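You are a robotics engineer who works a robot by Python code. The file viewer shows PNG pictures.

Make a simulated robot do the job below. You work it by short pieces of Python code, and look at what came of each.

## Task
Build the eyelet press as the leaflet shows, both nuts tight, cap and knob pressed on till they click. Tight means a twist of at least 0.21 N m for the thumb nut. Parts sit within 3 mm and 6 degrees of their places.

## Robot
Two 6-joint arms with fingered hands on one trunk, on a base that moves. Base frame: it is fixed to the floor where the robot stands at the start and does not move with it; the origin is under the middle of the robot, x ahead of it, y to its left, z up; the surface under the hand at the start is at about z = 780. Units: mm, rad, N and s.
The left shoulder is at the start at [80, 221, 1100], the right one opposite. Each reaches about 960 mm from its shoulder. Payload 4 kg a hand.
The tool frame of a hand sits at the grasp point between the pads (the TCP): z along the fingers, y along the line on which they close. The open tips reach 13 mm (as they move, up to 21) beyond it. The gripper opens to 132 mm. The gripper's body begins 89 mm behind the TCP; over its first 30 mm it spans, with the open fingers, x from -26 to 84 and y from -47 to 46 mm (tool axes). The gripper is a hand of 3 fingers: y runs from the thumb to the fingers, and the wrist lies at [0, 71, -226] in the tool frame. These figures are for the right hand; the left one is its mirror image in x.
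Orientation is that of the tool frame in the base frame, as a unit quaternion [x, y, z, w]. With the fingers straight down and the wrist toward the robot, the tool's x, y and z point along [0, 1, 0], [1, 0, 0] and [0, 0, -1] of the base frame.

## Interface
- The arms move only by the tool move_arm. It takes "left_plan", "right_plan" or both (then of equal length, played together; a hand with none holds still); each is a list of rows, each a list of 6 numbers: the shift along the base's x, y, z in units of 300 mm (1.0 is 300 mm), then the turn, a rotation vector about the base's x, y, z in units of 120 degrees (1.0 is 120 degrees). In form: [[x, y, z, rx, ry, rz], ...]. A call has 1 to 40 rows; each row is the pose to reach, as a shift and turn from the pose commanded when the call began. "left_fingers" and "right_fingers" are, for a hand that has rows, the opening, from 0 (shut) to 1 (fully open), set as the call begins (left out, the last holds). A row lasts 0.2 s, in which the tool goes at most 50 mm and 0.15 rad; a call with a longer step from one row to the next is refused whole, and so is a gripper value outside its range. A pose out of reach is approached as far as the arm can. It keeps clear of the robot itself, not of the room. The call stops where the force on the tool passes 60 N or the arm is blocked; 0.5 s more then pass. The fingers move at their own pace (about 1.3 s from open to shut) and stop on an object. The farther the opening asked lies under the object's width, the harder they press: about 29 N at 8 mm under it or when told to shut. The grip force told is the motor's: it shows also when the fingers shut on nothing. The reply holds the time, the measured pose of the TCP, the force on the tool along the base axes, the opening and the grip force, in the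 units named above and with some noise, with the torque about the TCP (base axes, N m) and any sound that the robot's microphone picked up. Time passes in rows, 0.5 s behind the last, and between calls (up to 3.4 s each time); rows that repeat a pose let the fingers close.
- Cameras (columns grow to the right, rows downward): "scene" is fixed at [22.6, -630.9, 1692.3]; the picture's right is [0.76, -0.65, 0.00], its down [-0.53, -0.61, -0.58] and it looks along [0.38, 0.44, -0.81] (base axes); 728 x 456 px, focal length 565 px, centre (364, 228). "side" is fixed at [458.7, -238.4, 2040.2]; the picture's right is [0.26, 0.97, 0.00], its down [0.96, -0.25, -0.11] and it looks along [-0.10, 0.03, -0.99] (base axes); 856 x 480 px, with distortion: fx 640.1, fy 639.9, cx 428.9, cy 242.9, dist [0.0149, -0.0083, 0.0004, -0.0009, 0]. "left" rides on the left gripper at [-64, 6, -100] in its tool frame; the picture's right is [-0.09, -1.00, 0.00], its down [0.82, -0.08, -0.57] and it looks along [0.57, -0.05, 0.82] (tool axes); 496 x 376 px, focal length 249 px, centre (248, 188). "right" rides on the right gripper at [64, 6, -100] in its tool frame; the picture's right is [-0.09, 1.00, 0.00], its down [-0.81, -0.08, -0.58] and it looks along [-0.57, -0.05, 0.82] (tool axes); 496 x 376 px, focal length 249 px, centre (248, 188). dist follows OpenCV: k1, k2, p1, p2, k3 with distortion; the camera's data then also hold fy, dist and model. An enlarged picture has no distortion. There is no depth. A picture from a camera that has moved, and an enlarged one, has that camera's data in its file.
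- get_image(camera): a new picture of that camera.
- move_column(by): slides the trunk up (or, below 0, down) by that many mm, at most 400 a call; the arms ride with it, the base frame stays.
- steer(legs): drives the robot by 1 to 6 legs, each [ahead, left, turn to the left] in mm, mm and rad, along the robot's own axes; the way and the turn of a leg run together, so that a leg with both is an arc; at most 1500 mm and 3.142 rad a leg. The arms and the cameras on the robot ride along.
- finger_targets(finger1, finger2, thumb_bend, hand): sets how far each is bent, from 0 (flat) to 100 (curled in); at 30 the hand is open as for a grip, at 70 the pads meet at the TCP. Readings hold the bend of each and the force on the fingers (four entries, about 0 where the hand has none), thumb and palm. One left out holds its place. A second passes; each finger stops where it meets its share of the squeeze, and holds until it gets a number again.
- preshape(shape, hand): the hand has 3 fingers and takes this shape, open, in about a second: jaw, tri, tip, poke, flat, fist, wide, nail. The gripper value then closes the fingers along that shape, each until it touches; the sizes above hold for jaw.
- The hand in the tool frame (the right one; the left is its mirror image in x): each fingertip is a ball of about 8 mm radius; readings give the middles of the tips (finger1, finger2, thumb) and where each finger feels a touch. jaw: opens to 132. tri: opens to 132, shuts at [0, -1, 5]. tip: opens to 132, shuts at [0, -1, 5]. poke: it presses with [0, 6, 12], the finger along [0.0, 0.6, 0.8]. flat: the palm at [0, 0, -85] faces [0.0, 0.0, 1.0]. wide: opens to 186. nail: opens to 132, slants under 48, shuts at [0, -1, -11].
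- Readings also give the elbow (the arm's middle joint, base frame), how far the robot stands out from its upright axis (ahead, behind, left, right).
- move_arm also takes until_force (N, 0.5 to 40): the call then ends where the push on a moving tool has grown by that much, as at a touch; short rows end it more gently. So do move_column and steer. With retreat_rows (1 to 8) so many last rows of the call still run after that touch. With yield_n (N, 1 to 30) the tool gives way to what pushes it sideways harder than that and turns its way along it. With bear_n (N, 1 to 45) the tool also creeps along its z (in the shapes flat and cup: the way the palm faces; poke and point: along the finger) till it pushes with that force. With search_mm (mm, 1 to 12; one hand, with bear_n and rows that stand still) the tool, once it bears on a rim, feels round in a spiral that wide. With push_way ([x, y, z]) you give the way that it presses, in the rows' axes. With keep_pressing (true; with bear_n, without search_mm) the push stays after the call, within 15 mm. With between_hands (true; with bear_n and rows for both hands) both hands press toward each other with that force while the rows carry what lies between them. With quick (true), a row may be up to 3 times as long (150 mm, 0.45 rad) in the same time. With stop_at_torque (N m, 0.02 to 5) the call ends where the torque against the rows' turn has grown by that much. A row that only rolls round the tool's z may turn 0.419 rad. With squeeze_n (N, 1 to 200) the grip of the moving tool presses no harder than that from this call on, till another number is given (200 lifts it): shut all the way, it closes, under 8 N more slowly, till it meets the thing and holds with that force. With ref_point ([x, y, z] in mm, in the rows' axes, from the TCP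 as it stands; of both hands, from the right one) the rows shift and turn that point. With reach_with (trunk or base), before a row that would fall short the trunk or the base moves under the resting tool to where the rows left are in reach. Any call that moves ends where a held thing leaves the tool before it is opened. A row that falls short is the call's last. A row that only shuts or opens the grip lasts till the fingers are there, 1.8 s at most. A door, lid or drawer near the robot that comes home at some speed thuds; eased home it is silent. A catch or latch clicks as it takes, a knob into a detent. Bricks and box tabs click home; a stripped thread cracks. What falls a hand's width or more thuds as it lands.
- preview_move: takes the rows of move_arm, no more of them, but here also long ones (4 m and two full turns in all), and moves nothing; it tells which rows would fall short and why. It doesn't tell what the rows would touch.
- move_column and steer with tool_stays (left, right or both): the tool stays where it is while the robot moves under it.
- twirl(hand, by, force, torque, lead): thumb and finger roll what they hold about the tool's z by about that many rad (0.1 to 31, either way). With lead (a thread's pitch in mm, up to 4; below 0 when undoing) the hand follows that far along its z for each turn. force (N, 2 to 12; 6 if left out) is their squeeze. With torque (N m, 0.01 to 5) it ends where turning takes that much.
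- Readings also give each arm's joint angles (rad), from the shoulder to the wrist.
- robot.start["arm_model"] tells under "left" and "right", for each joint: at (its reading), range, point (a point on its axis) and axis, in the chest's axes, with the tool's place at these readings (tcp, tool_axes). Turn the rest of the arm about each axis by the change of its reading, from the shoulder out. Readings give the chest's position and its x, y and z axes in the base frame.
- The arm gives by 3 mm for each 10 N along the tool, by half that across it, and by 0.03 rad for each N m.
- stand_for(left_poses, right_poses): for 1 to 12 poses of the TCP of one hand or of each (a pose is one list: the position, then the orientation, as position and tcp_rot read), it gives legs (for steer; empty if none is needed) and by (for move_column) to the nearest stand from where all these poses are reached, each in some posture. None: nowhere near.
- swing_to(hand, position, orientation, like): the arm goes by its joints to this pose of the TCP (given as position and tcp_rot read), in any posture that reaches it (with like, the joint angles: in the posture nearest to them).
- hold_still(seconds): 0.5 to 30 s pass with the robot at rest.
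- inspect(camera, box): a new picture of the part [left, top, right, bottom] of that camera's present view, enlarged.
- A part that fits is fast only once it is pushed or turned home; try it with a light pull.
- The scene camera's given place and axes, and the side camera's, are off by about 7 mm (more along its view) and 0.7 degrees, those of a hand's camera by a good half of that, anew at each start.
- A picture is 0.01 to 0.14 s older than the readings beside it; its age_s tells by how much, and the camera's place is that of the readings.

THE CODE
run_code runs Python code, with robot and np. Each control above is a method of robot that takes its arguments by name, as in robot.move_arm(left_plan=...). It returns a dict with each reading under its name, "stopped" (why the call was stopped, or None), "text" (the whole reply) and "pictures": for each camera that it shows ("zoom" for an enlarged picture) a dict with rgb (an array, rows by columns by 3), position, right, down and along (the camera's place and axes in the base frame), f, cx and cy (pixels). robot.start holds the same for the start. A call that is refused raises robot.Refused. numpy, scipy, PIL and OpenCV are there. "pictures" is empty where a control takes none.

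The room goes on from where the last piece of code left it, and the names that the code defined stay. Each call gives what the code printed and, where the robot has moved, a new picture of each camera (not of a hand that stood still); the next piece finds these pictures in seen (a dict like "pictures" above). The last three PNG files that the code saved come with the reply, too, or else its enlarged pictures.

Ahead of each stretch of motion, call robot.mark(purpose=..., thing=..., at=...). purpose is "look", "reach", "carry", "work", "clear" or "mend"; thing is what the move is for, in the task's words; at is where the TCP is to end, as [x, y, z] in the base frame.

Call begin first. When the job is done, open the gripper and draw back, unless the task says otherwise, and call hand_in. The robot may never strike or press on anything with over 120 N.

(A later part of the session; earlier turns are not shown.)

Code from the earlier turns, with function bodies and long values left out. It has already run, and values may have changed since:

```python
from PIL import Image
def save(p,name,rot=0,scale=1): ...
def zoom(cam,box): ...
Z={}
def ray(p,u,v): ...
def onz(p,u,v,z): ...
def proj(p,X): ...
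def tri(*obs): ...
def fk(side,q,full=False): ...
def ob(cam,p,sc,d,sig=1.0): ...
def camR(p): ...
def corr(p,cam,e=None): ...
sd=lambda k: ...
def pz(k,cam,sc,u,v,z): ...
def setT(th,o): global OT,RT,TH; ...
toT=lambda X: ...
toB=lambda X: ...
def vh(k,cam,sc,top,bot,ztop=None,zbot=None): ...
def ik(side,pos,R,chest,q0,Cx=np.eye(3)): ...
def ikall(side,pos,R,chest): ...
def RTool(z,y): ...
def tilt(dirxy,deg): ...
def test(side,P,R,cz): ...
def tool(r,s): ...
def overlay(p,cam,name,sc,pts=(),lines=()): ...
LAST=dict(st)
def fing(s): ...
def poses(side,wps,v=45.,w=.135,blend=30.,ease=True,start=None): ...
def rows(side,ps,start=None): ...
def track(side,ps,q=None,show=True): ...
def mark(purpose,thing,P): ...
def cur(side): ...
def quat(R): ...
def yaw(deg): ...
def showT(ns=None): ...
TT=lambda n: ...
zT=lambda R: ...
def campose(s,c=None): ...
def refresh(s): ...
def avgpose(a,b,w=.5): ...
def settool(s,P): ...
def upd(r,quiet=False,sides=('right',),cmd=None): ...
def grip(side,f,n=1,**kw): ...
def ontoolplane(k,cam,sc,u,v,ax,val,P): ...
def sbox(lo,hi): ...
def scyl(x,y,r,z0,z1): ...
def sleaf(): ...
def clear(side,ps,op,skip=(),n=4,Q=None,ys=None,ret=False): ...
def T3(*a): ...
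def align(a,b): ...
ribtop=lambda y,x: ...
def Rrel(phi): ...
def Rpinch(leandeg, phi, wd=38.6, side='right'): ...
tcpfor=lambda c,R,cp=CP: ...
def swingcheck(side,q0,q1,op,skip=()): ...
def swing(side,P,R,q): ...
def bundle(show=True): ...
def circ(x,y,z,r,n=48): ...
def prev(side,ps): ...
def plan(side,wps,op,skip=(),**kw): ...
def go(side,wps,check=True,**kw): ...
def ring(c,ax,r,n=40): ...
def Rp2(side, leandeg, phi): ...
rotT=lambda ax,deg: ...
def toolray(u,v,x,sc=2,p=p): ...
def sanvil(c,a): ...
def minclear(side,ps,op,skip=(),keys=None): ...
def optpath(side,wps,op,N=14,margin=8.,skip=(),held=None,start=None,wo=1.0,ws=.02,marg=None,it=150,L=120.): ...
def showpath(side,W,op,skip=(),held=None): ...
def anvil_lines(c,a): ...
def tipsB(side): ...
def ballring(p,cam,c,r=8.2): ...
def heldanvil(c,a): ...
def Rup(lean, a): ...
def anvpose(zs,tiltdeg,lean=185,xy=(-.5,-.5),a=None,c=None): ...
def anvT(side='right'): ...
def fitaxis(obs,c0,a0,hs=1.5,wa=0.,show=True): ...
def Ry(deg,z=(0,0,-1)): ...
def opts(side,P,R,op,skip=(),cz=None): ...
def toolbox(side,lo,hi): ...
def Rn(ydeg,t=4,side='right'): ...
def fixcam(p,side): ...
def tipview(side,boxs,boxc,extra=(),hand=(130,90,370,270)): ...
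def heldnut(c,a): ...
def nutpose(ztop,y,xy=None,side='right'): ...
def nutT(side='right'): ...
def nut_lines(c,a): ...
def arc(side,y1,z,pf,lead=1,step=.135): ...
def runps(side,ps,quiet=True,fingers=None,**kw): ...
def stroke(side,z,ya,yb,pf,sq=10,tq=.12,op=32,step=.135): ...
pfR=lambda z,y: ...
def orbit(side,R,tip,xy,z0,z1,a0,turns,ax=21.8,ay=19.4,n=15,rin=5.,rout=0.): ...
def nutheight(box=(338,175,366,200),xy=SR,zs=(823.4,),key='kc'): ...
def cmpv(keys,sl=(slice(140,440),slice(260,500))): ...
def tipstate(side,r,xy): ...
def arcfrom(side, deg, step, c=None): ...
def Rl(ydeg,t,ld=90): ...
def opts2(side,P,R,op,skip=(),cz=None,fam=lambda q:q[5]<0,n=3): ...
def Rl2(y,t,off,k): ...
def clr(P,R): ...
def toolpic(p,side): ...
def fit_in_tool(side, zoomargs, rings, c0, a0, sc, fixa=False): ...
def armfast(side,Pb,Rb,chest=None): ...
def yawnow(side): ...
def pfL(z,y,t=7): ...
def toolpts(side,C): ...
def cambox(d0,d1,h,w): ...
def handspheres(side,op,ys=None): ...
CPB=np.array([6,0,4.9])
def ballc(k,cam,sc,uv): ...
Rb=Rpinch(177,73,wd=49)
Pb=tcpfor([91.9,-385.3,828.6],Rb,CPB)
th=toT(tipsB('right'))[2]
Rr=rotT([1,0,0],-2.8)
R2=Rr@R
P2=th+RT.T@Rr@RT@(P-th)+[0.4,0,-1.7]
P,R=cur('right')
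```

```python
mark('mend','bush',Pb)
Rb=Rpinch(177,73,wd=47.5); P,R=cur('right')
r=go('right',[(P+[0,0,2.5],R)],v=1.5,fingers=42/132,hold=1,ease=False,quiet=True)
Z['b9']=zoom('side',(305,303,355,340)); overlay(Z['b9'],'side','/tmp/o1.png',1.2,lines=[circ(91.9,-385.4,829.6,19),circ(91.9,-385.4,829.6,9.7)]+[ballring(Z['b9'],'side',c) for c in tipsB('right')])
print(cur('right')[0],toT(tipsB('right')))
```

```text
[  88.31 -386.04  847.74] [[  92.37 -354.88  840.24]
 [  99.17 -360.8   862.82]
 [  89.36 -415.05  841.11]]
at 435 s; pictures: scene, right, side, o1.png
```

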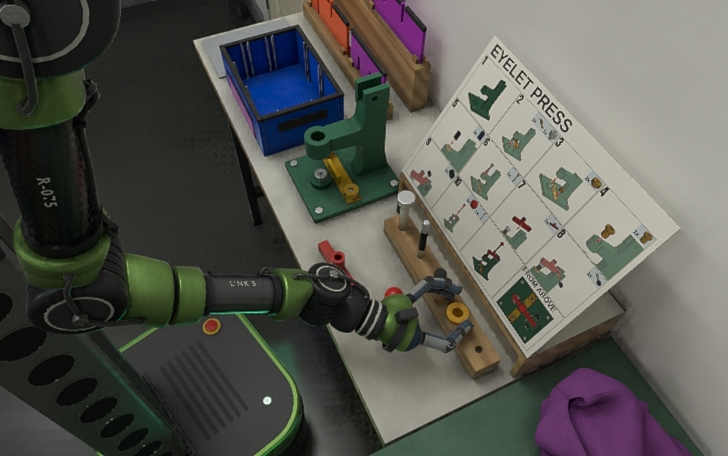

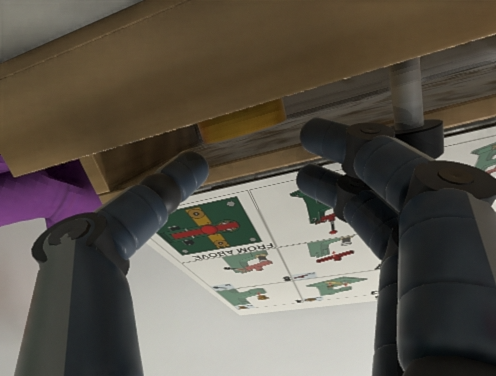

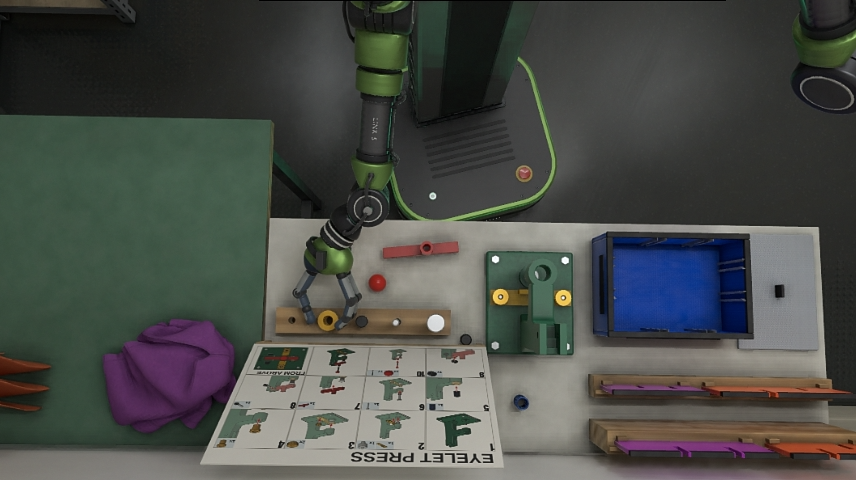

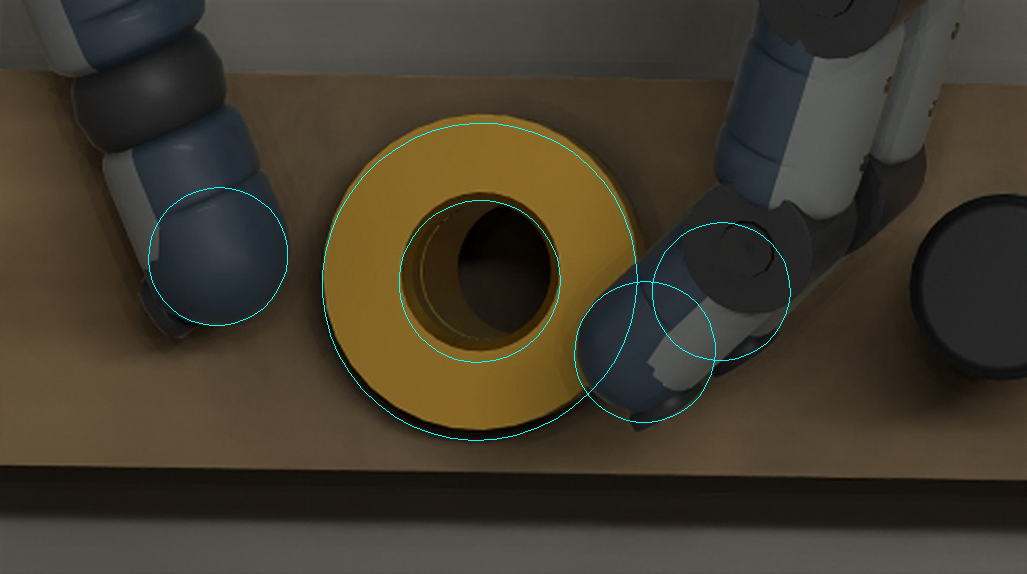

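```python
import inspect as _i
for cam in ['scene','side','right']:
    p=robot.get_image(camera=cam)['pictures'][cam]
    save(p,f'/tmp/{cam}.png') if False else Image.fromarray(p['rgb'].astype(np.uint8)).resize((int(p['rgb'].shape[1]*1.6),int(p['rgb'].shape[0]*1.6)),Image.LANCZOS).save(f'/tmp/{cam}.png')
print(cur('right')[0]); fing('right'); print([toT(t) for t in tipsB('right')])
```

```text
[  88.31 -386.04  847.74]
right bend [57.0, 58.0, 57.0] ff [0.0, 0.0, 0.0, 0.1, 0.1, 0.1] tips [[12.5, 29.4, 4.8], [-11.8, 28.6, 5.0], [-0.2, -29.5, 4.1]]
[array([  92.37, -354.88,  840.24]), array([  99.17, -360.8 ,  862.82]), array([  89.36, -415.05,  841.11])]
at 435 s; pictures: scene.png, side.png, right.png
```

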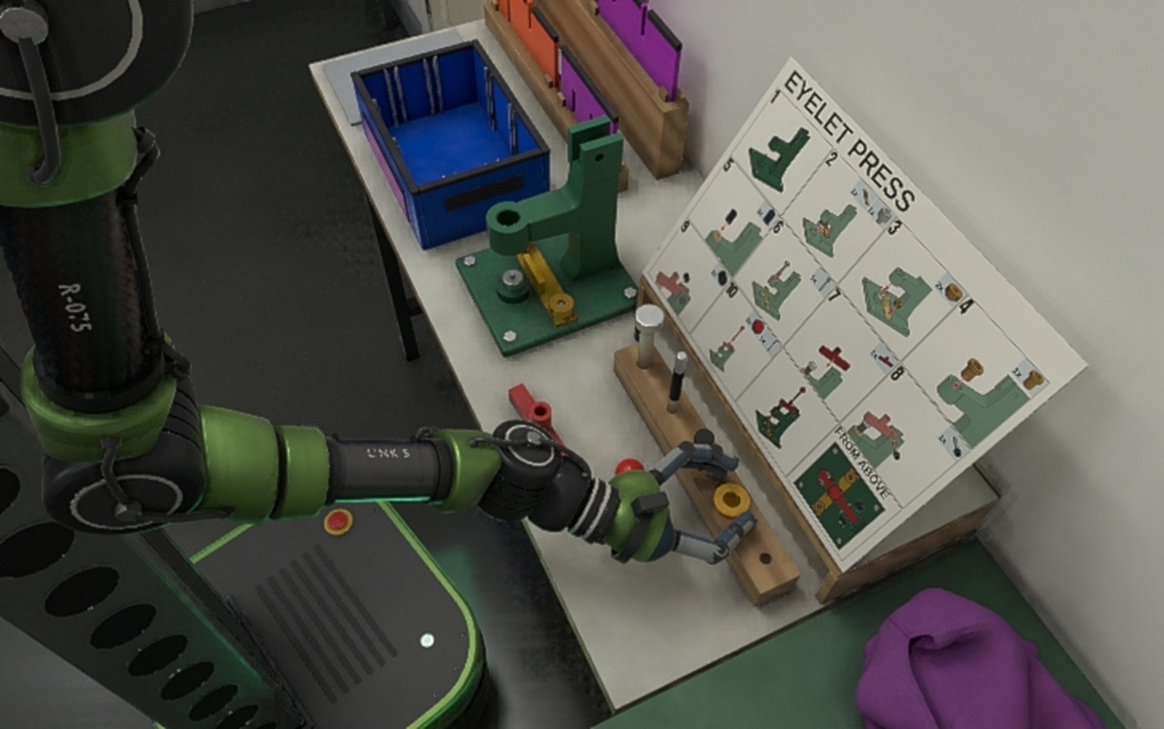

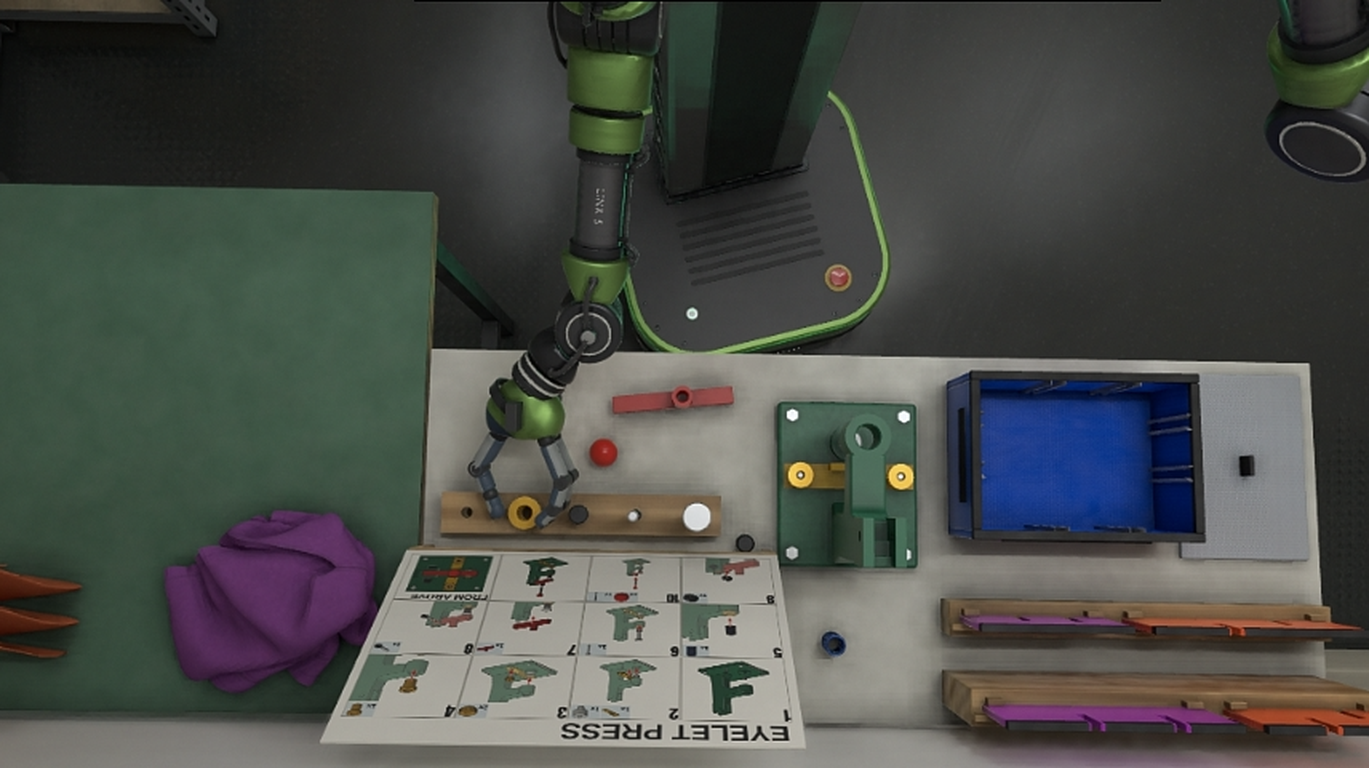

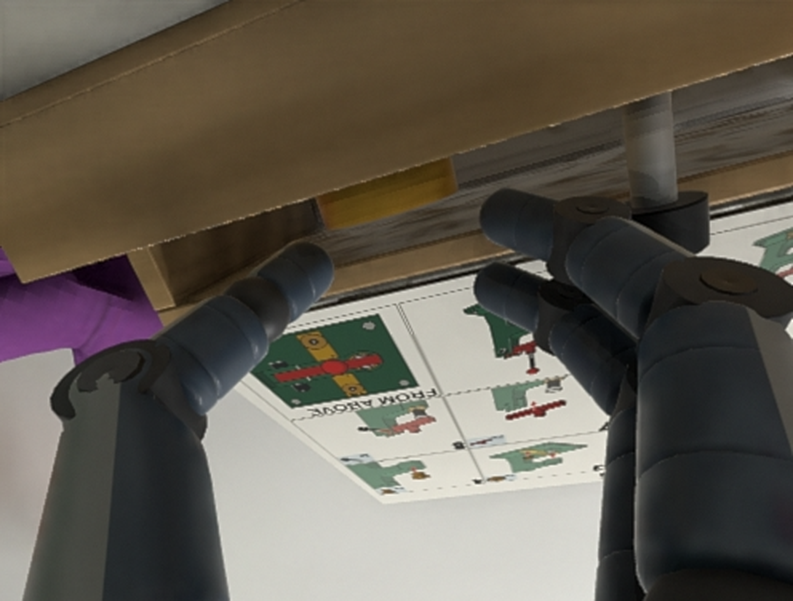

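```python
R=Rb
print('y',RT.T@R[:,1],'z',RT.T@R[:,2],'x',RT.T@R[:,0])
Pb=tcpfor([90,-385.4,828.6],Rb,CPB); print(Pb)
for nm,t in (('f1 open',[12.5,29.4,4.8]),('th open',[-.2,-29.5,4.1]),('f1 touch',[12.3,26.2,5.2]),('th touch',[-.2,-27,4.3]),('f1 load',[12.3,24,7.5]),('th load',[-.2,-24.5,2.5])):
    print(nm,Pb+RT.T@R@np.array(t))
print('cam',Pb+RT.T@R@np.array([72.5,4,-111]))
```

```text
y [0.1  0.97 0.24] z [ 0.96 -0.03 -0.29] x [-0.28  0.26 -0.93]
[  86.97 -386.83  835.58]
f1 open [  91.04 -355.33  829.7 ]
th open [  88.01 -415.47  827.46]
f1 touch [  91.16 -358.48  829.  ]
th touch [  88.45 -413.06  828.  ]
f1 load [  93.14 -360.66  827.8 ]
th load [  86.98 -410.6   829.13]
cam [ -38.75 -361.31  801.9 ]
at 435 s; pictures: none, as the robot has not moved
```

```python
mark('mend','bush',Pb)
r=go('right',[(Pb+[0,0,4],Rb),(Pb+[0,0,-1.0],Rb)],v=4,blend=1,ease=False,until_force=3.0)
fing('right'); print([toT(t) for t in tipsB('right')])
BL=lambda c,z:[circ(np.r_[c[:2],z],19)] 
```

```text
t 436.8 stopped: stopped in row 4 (right hand): the force on the tool changed by as much as was asked; the commanded pose now lies on the row's line, as far along as the tool got
right T [  87.97 -388.06  837.04] z [0.955, -0.027, -0.297] y [0.102, 0.966, 0.238] F [-0.68 -0.91  1.5 ] M [-0.07  0.03  0.02] open 42.1 grip 0.0 q [ 0.41 -0.36  1.41 -1.66 -0.58  0.37]
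  > right_touch: [-, -, [5.8, -32.0, 10.7]]
  > right joints allow a turn about the tool's z of: [4.538, -1.047]
  > stops so far: 1, the hardest at 61 N
  > stopped in row 4 (right hand): the force on the tool changed by as much as was asked; the commanded pose now lies on the row's line, as far along as the tool got
right bend [57.0, 58.0, 57.0] ff [0.0, 0.1, 0.0, 0.1, 1.7, 0.0] tips [[11.8, 28.8, 5.1], [-11.8, 28.6, 5.0], [-0.2, -29.5, 4.1]]
[array([  92.45, -357.34,  831.46]), array([  98.95, -363.61,  853.27]), array([  88.94, -416.72,  828.98])]
at 437 s; pictures: scene, right, side
```

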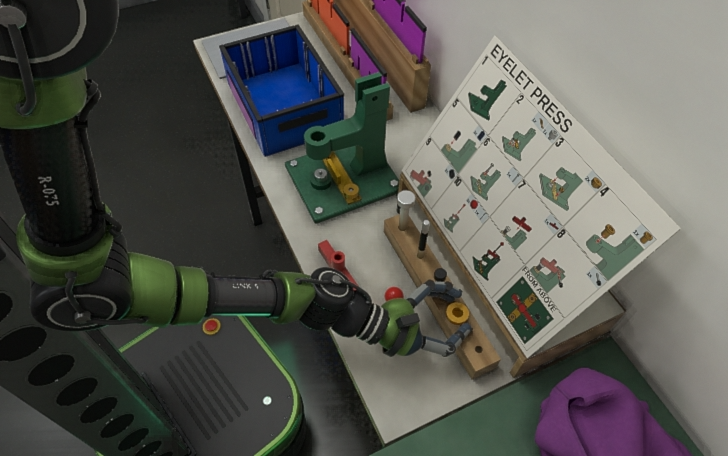

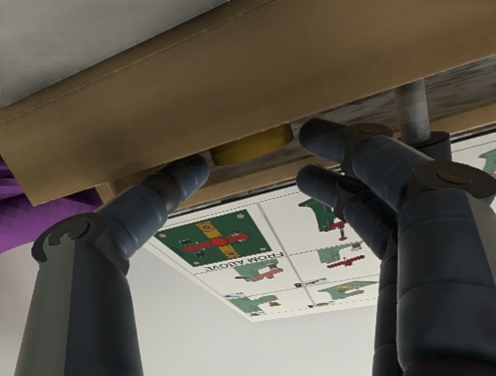

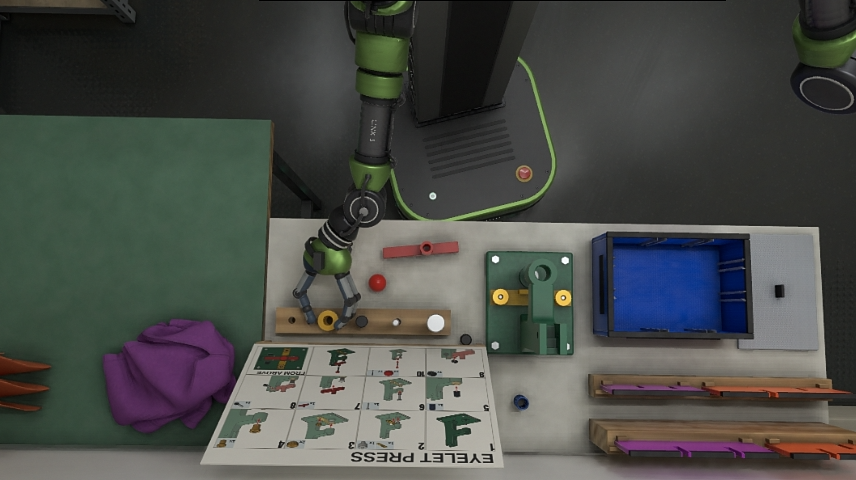

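```python
BC=np.array([90.7,-385.4])
def bl(c=BC,z=829.6): return [circ(c[0],c[1],z,19),circ(c[0],c[1],z-9.3,19)]
tipview('right',(290,285,370,345),(420,275,490,345),bl(),hand=(170,100,340,210))
```

```text
at 437 s; pictures: vs.png, vc.png, vh.png
```

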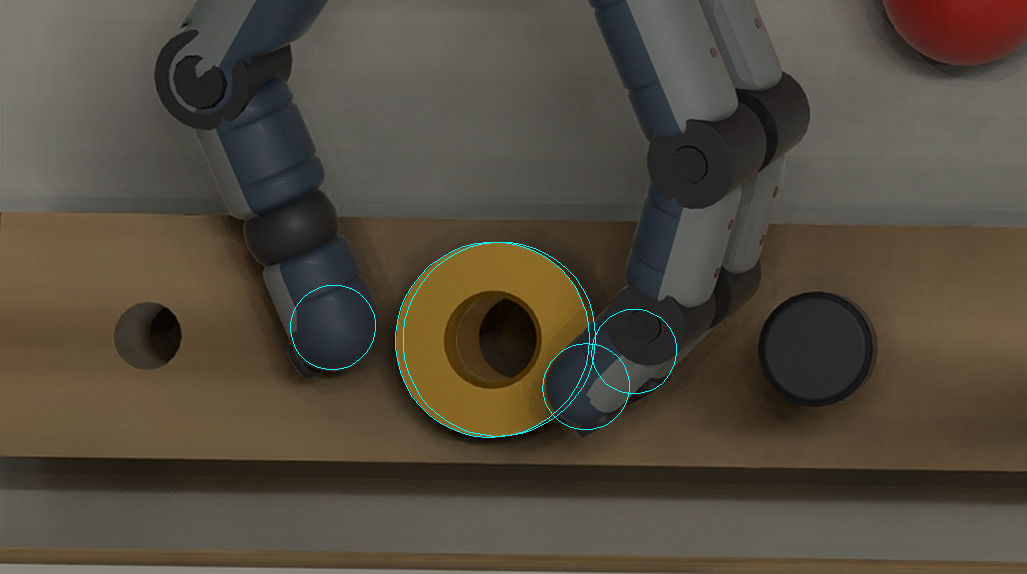

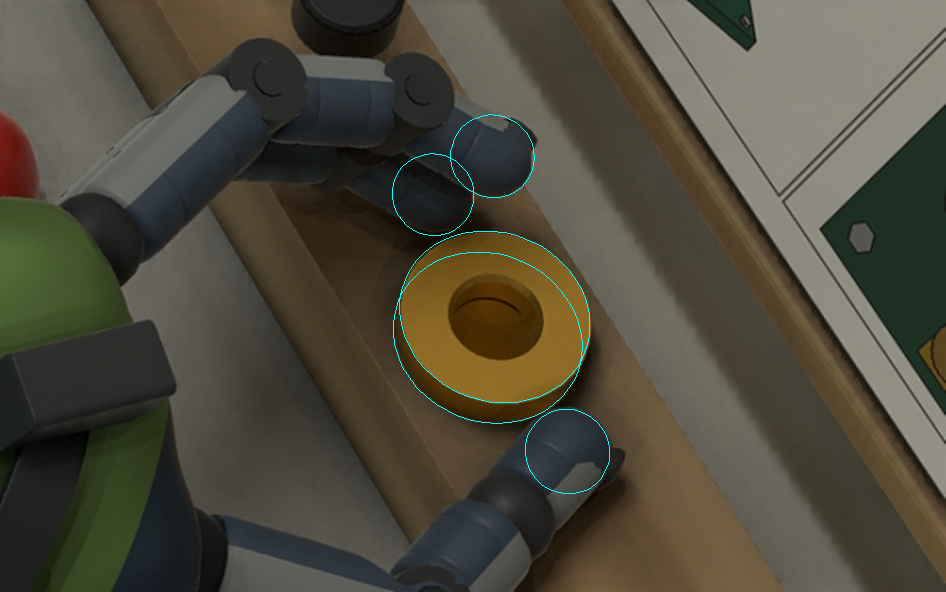

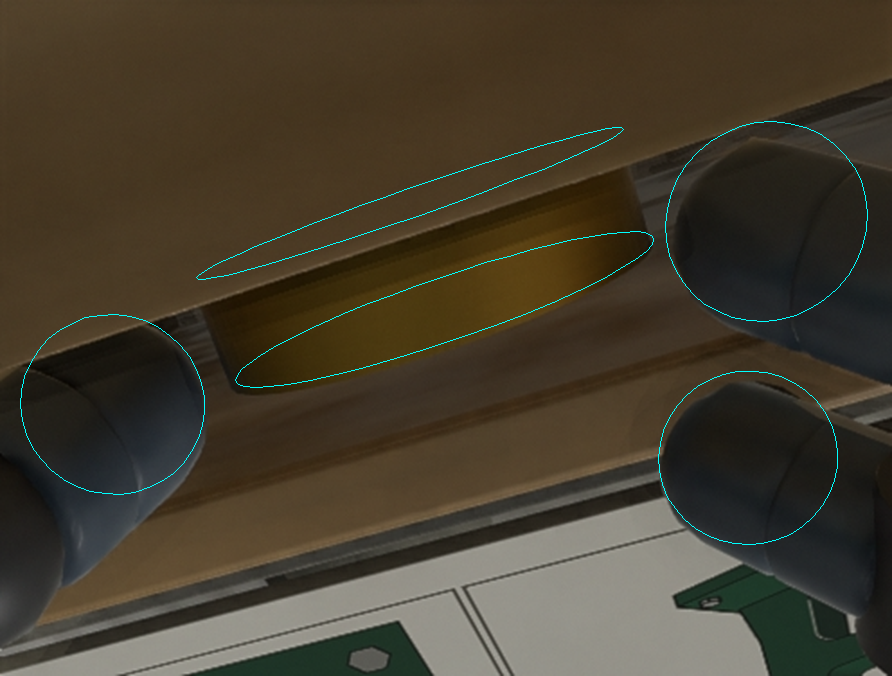

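```python
P1=np.array([87.2,-386.4,835.2])
r=go('right',[(P1,Rb)],v=1.0,blend=1,ease=False,fingers=38/132,hold=3)
fing('right'); print([toT(t) for t in tipsB('right')])
tipview('right',(290,285,370,345),None,bl(),hand=(170,100,340,210))
```

```text
t 438.4 stopped: None
right T [  87.11 -383.79  836.09] z [0.957, -0.022, -0.289] y [0.096, 0.965, 0.243] F [-0.79  1.75  4.5 ] M [-0.09 -0.05  0.01] open 38.0 grip 0.1 q [ 0.39 -0.36  1.4  -1.67 -0.58  0.39]
  > right_mean force: [0.1, 1.7, 4.69]
  > right_touch: [-, -, [5.8, -29.8, 11.9]]
  > right joints allow a turn about the tool's z of: [4.538, -1.047]
  > stops so far: 1, the hardest at 61 N
right bend [58.0, 59.0, 58.0] ff [0.1, 0.0, 0.0, 0.0, 4.6, 0.0] tips [[11.7, 27.0, 4.7], [-11.9, 27.2, 4.8], [0.2, -28.3, 3.8]]
[array([  91.09, -356.5 ,  829.84]), array([  97.7 , -362.44,  851.7 ]), array([  87.97, -412.85,  827.38])]
at 438 s; pictures: scene, right, side, vs.png, vh.png
```

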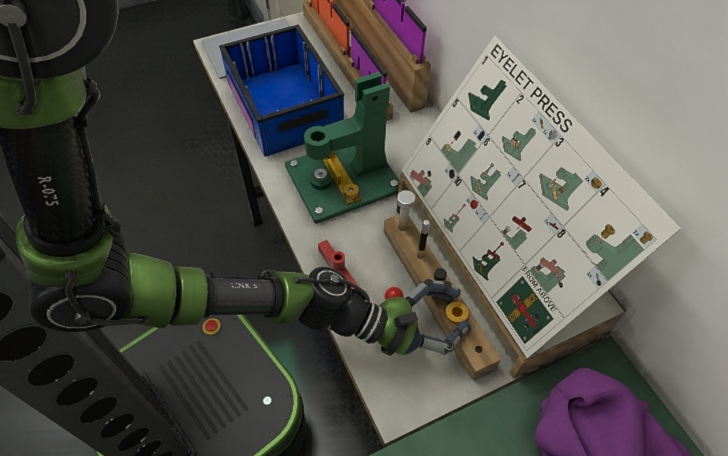

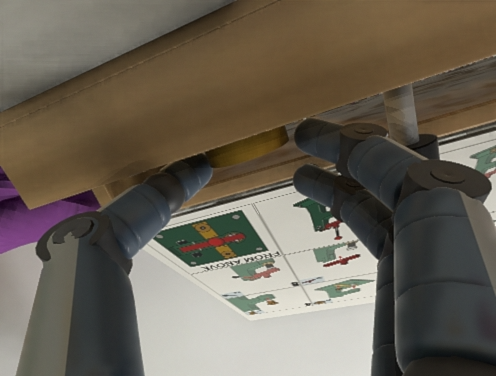

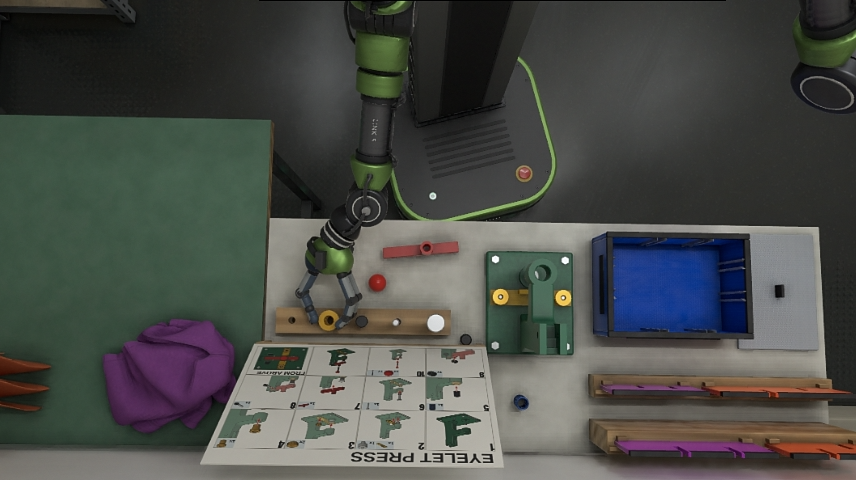

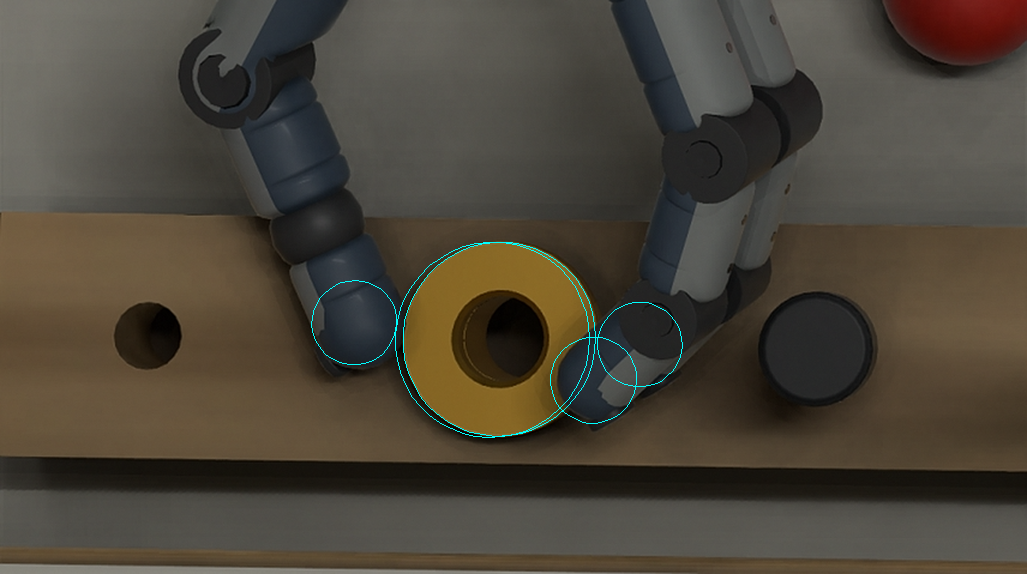

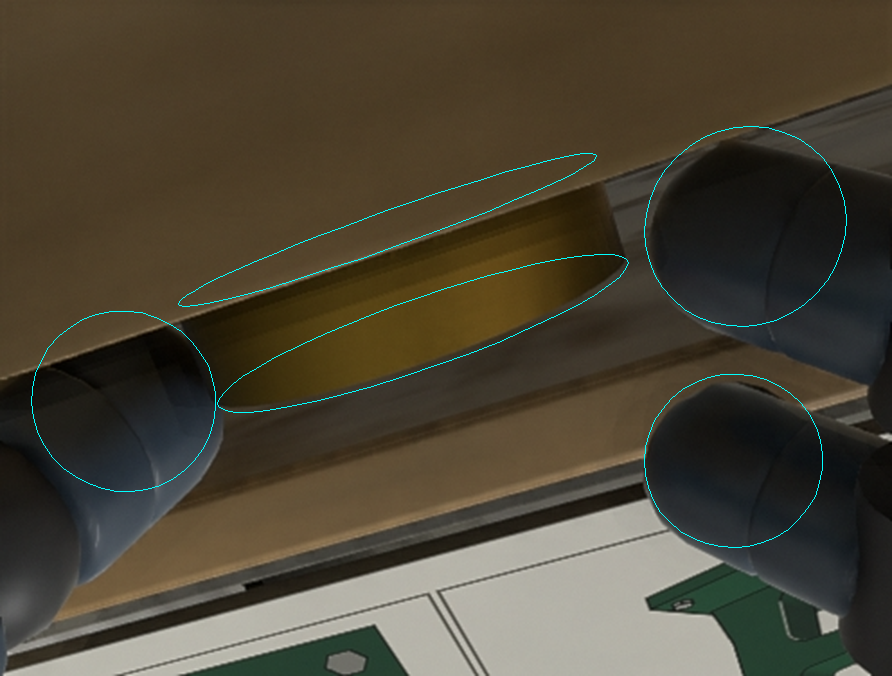

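```python
P0,R0=cur('right'); print(P0)
Rb2=rotT([1,0,0],-1.0)@R0 if False else R0
r=go('right',[(P0+[0.6,-1.4,-2.2],R0)],v=1.0,blend=1,ease=False,hold=2)
fing('right'); print([toT(t) for t in tipsB('right')])
tipview('right',(290,285,370,345),None,bl(),hand=(170,100,340,210))
```

```text
[  87.17 -385.49  835.51]
t 440.0 stopped: None
right T [  86.8  -385.57  835.62] z [0.958, -0.025, -0.286] y [0.096, 0.966, 0.239] F [-1.4   2.83 11.2 ] M [-0.22 -0.04 -0.02] open 36.5 grip 0.1 q [ 0.4  -0.36  1.39 -1.69 -0.58  0.41]
  > right_mean force: [-0.81, 2.95, 9.82]
  > right_touch: [-, -, [5.7, -29.6, 13.5]]
  > right joints allow a turn about the tool's z of: [4.538, -1.047]
  > stops so far: 1, the hardest at 61 N
right bend [58.0, 59.0, 59.0] ff [0.0, 0.0, 0.1, 0.0, 10.6, 0.0] tips [[11.7, 27.0, 4.7], [-11.9, 27.2, 4.8], [0.2, -27.0, 3.9]]
[array([  91.35, -357.44,  828.42]), array([  97.92, -363.35,  850.3 ]), array([  88.48, -412.54,  826.31])]
at 440 s; pictures: scene, side, vs.png, vh.png
```

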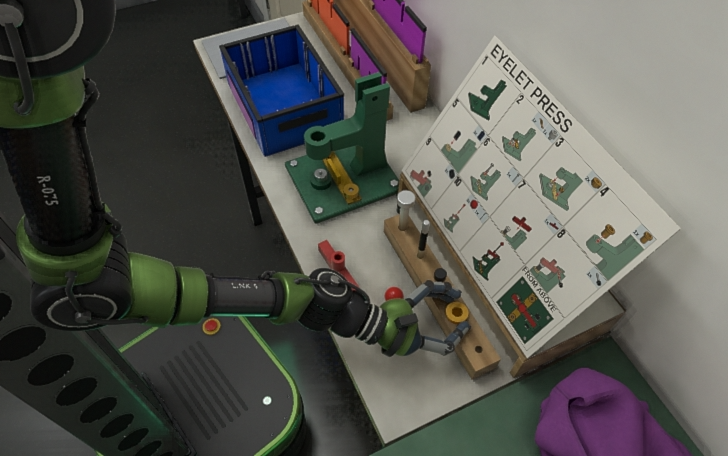

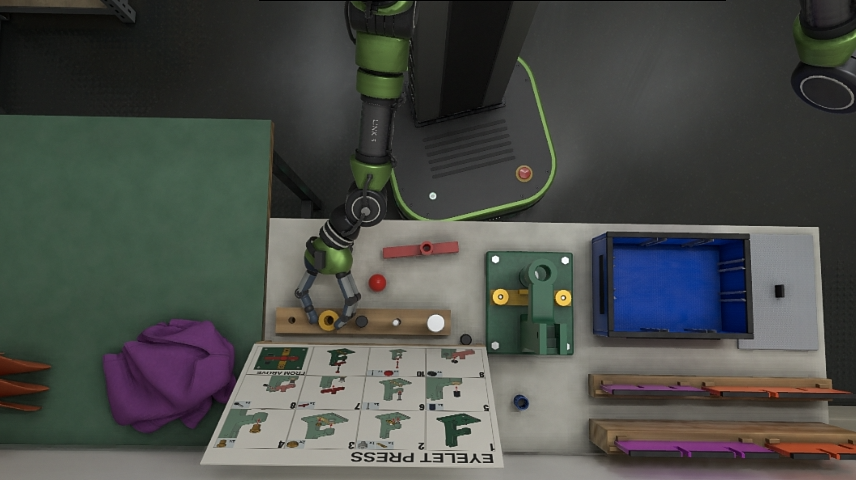

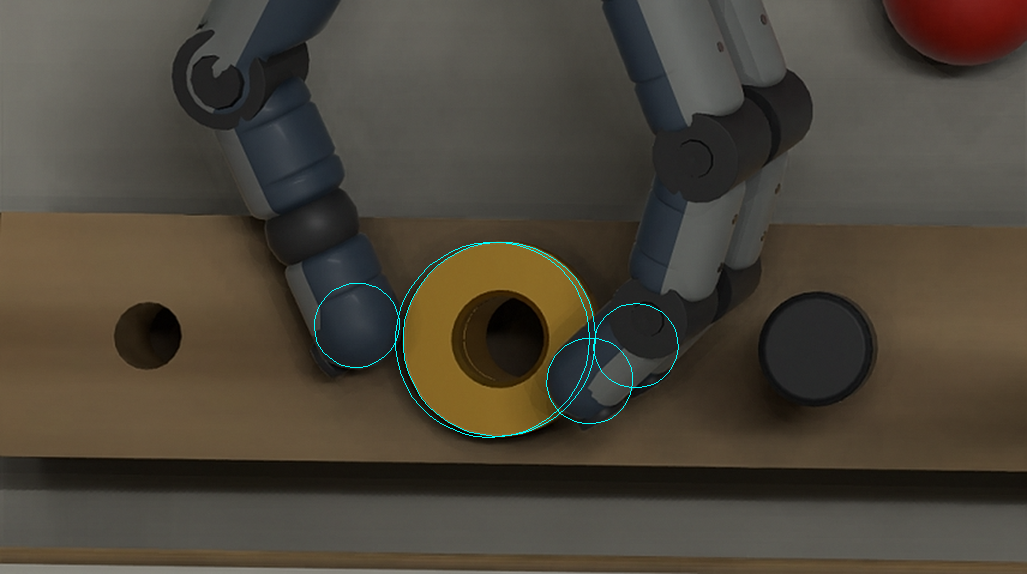

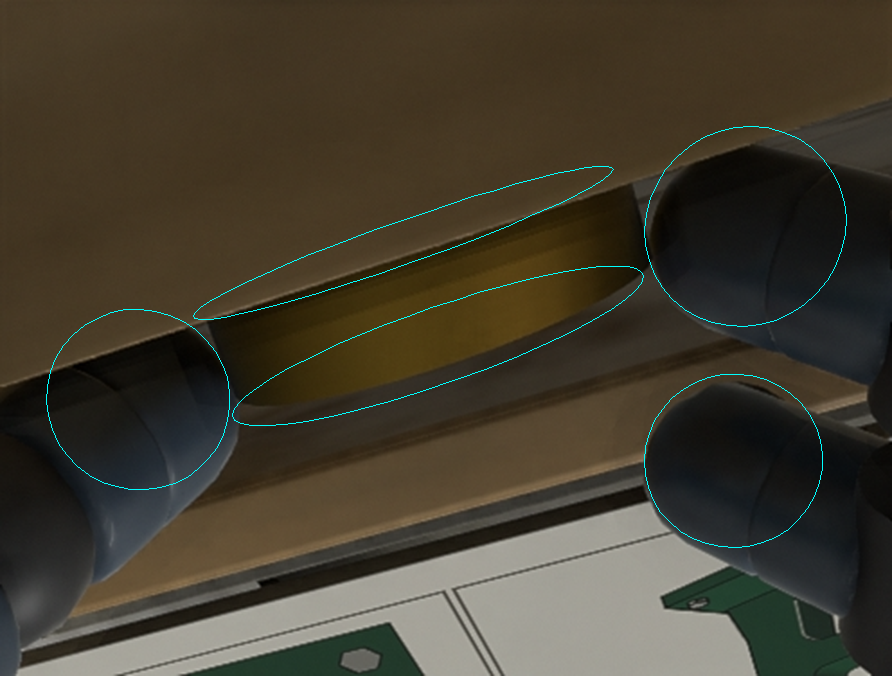

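```python
P0,R0=cur('right'); th=toT(tipsB('right')[2])
D=rotT([1,0,0],-2.2); DT=RT.T@D@RT
P1=th+DT@(P0-th)+[0.3,0.3,0]; R1=D@R0
print(P0,P1)
r=go('right',[(P1,R1)],v=1.0,w=0.015,blend=1,ease=False,hold=2)
fing('right'); print([toT(t) for t in tipsB('right')])
tipview('right',(290,285,370,345),None,bl(),hand=(170,100,340,210))
```

```text
[  87.43 -386.43  834.12] [  87.73 -385.85  833.11]
t 441.1 stopped: None
right T [  87.4  -383.63  834.79] z [0.959, -0.036, -0.282] y [0.095, 0.975, 0.199] F [-0.83  3.4  10.3 ] M [-0.25 -0.1   0.02] open 38.5 grip 0.0 q [ 0.38 -0.35  1.37 -1.73 -0.62  0.43]
  > right_mean force: [0.43, 3.98, 10.09]
  > right_touch: [-, -, [6.5, -30.6, 12.9]]
  > right joints allow a turn about the tool's z of: [4.538, -1.047]
  > stops so far: 1, the hardest at 61 N
right bend [58.0, 59.0, 58.0] ff [0.0, 0.0, 0.1, 0.1, 9.7, 0.1] tips [[11.7, 27.0, 4.7], [-11.9, 27.2, 4.8], [-0.3, -28.1, 4.0]]
[array([  91.55, -356.34,  826.85]), array([  98.07, -361.36,  848.97]), array([  88.81, -412.67,  827.16])]
at 441 s; pictures: scene, side, vs.png, vh.png
```

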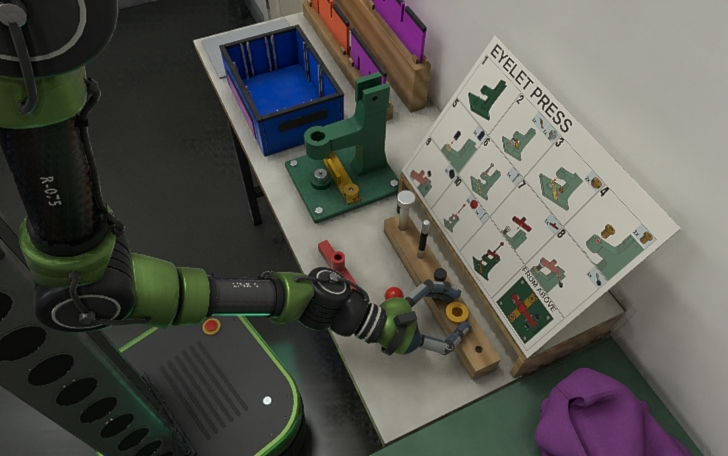

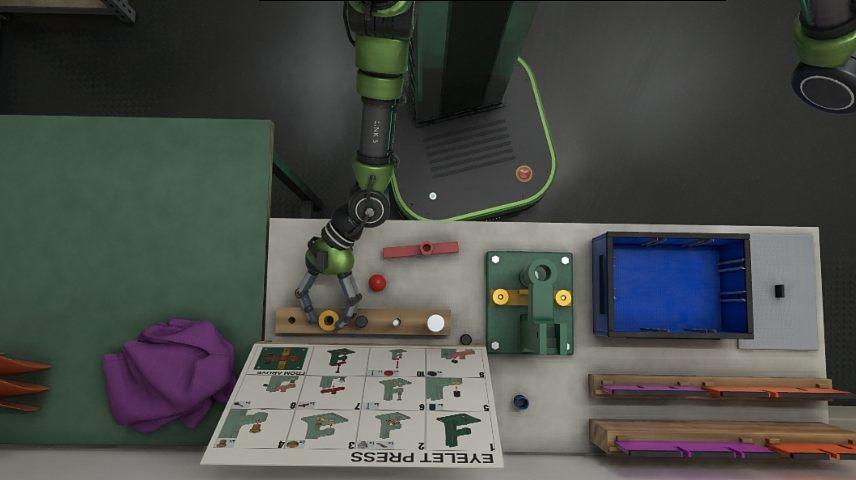

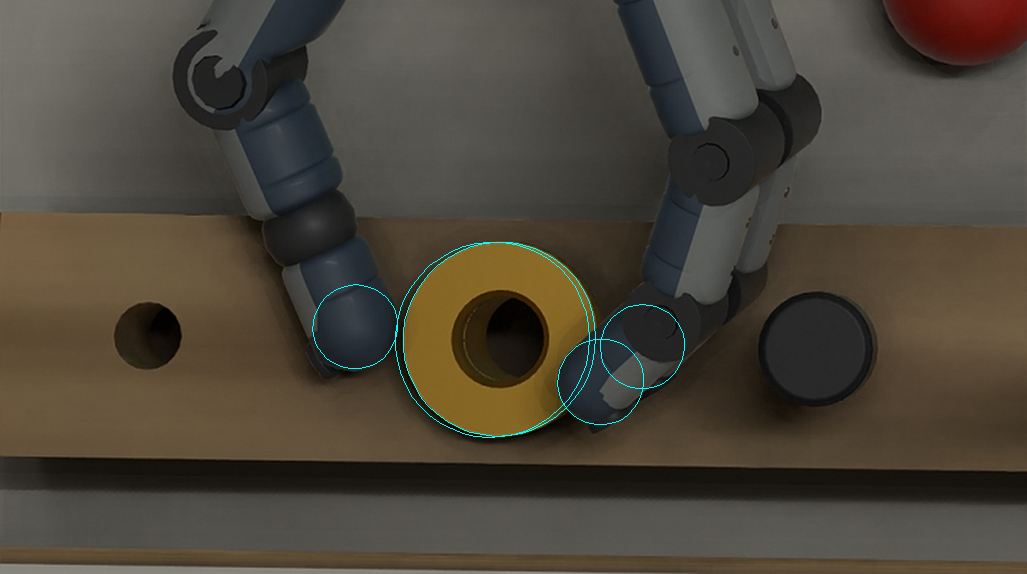

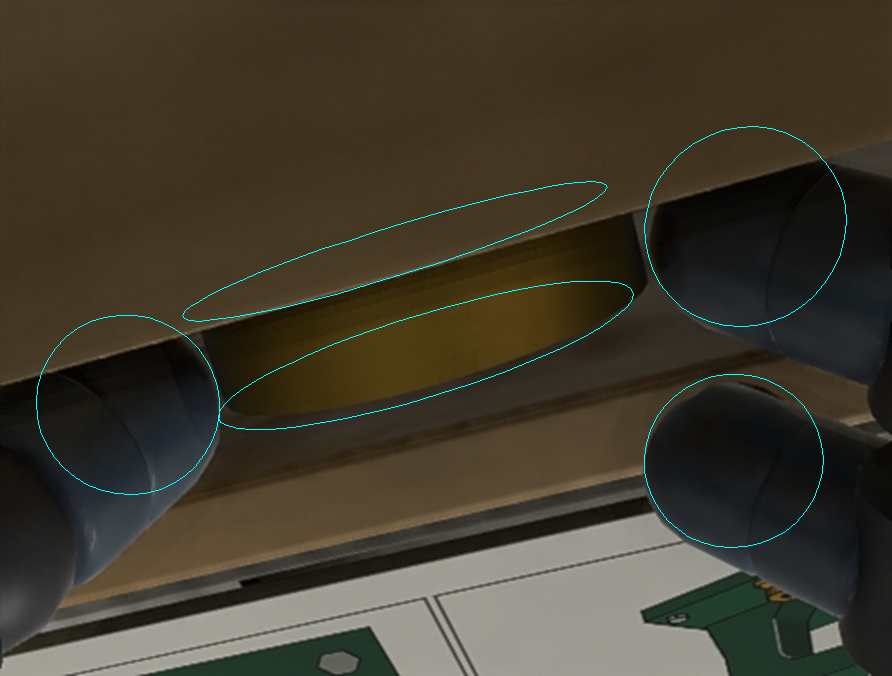

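```python
r=upd(robot.finger_targets(finger1=64.3,thumb_bend=63.8,hand='right'),False)
fing('right'); print([toT(t) for t in tipsB('right')])
tipview('right',(290,285,370,345),(420,275,490,345),bl(),hand=(170,100,340,210))
```

```text
t 442.1 stopped: None
right T [  86.42 -386.46  835.13] z [0.958, -0.037, -0.283] y [0.098, 0.974, 0.204] F [-3.21 -0.78 10.1 ] M [-0.05 -0.05 -0.02] open 34.0 grip 12.3 q [ 0.39 -0.35  1.37 -1.73 -0.62  0.43]
  > right_mean force: [-1.88, 0.8, 9.39]
  > right_touch: [[13.2, 19.8, 9.9], -, [2.9, -20.8, 10.1]]
  > stops so far: 1, the hardest at 61 N
right bend [60.0, 59.0, 63.0] ff [11.1, 0.0, 0.0, 0.0, 13.3, 0.0] tips [[11.9, 24.3, 7.2], [-11.9, 27.2, 4.8], [-0.8, -24.3, 5.4]]
[array([  92.53, -360.4 ,  826.91]), array([  96.88, -362.82,  850.49]), array([  89.42, -410.51,  829.39])]
at 442 s; pictures: scene, right, side, vs.png, vc.png, vh.png
```

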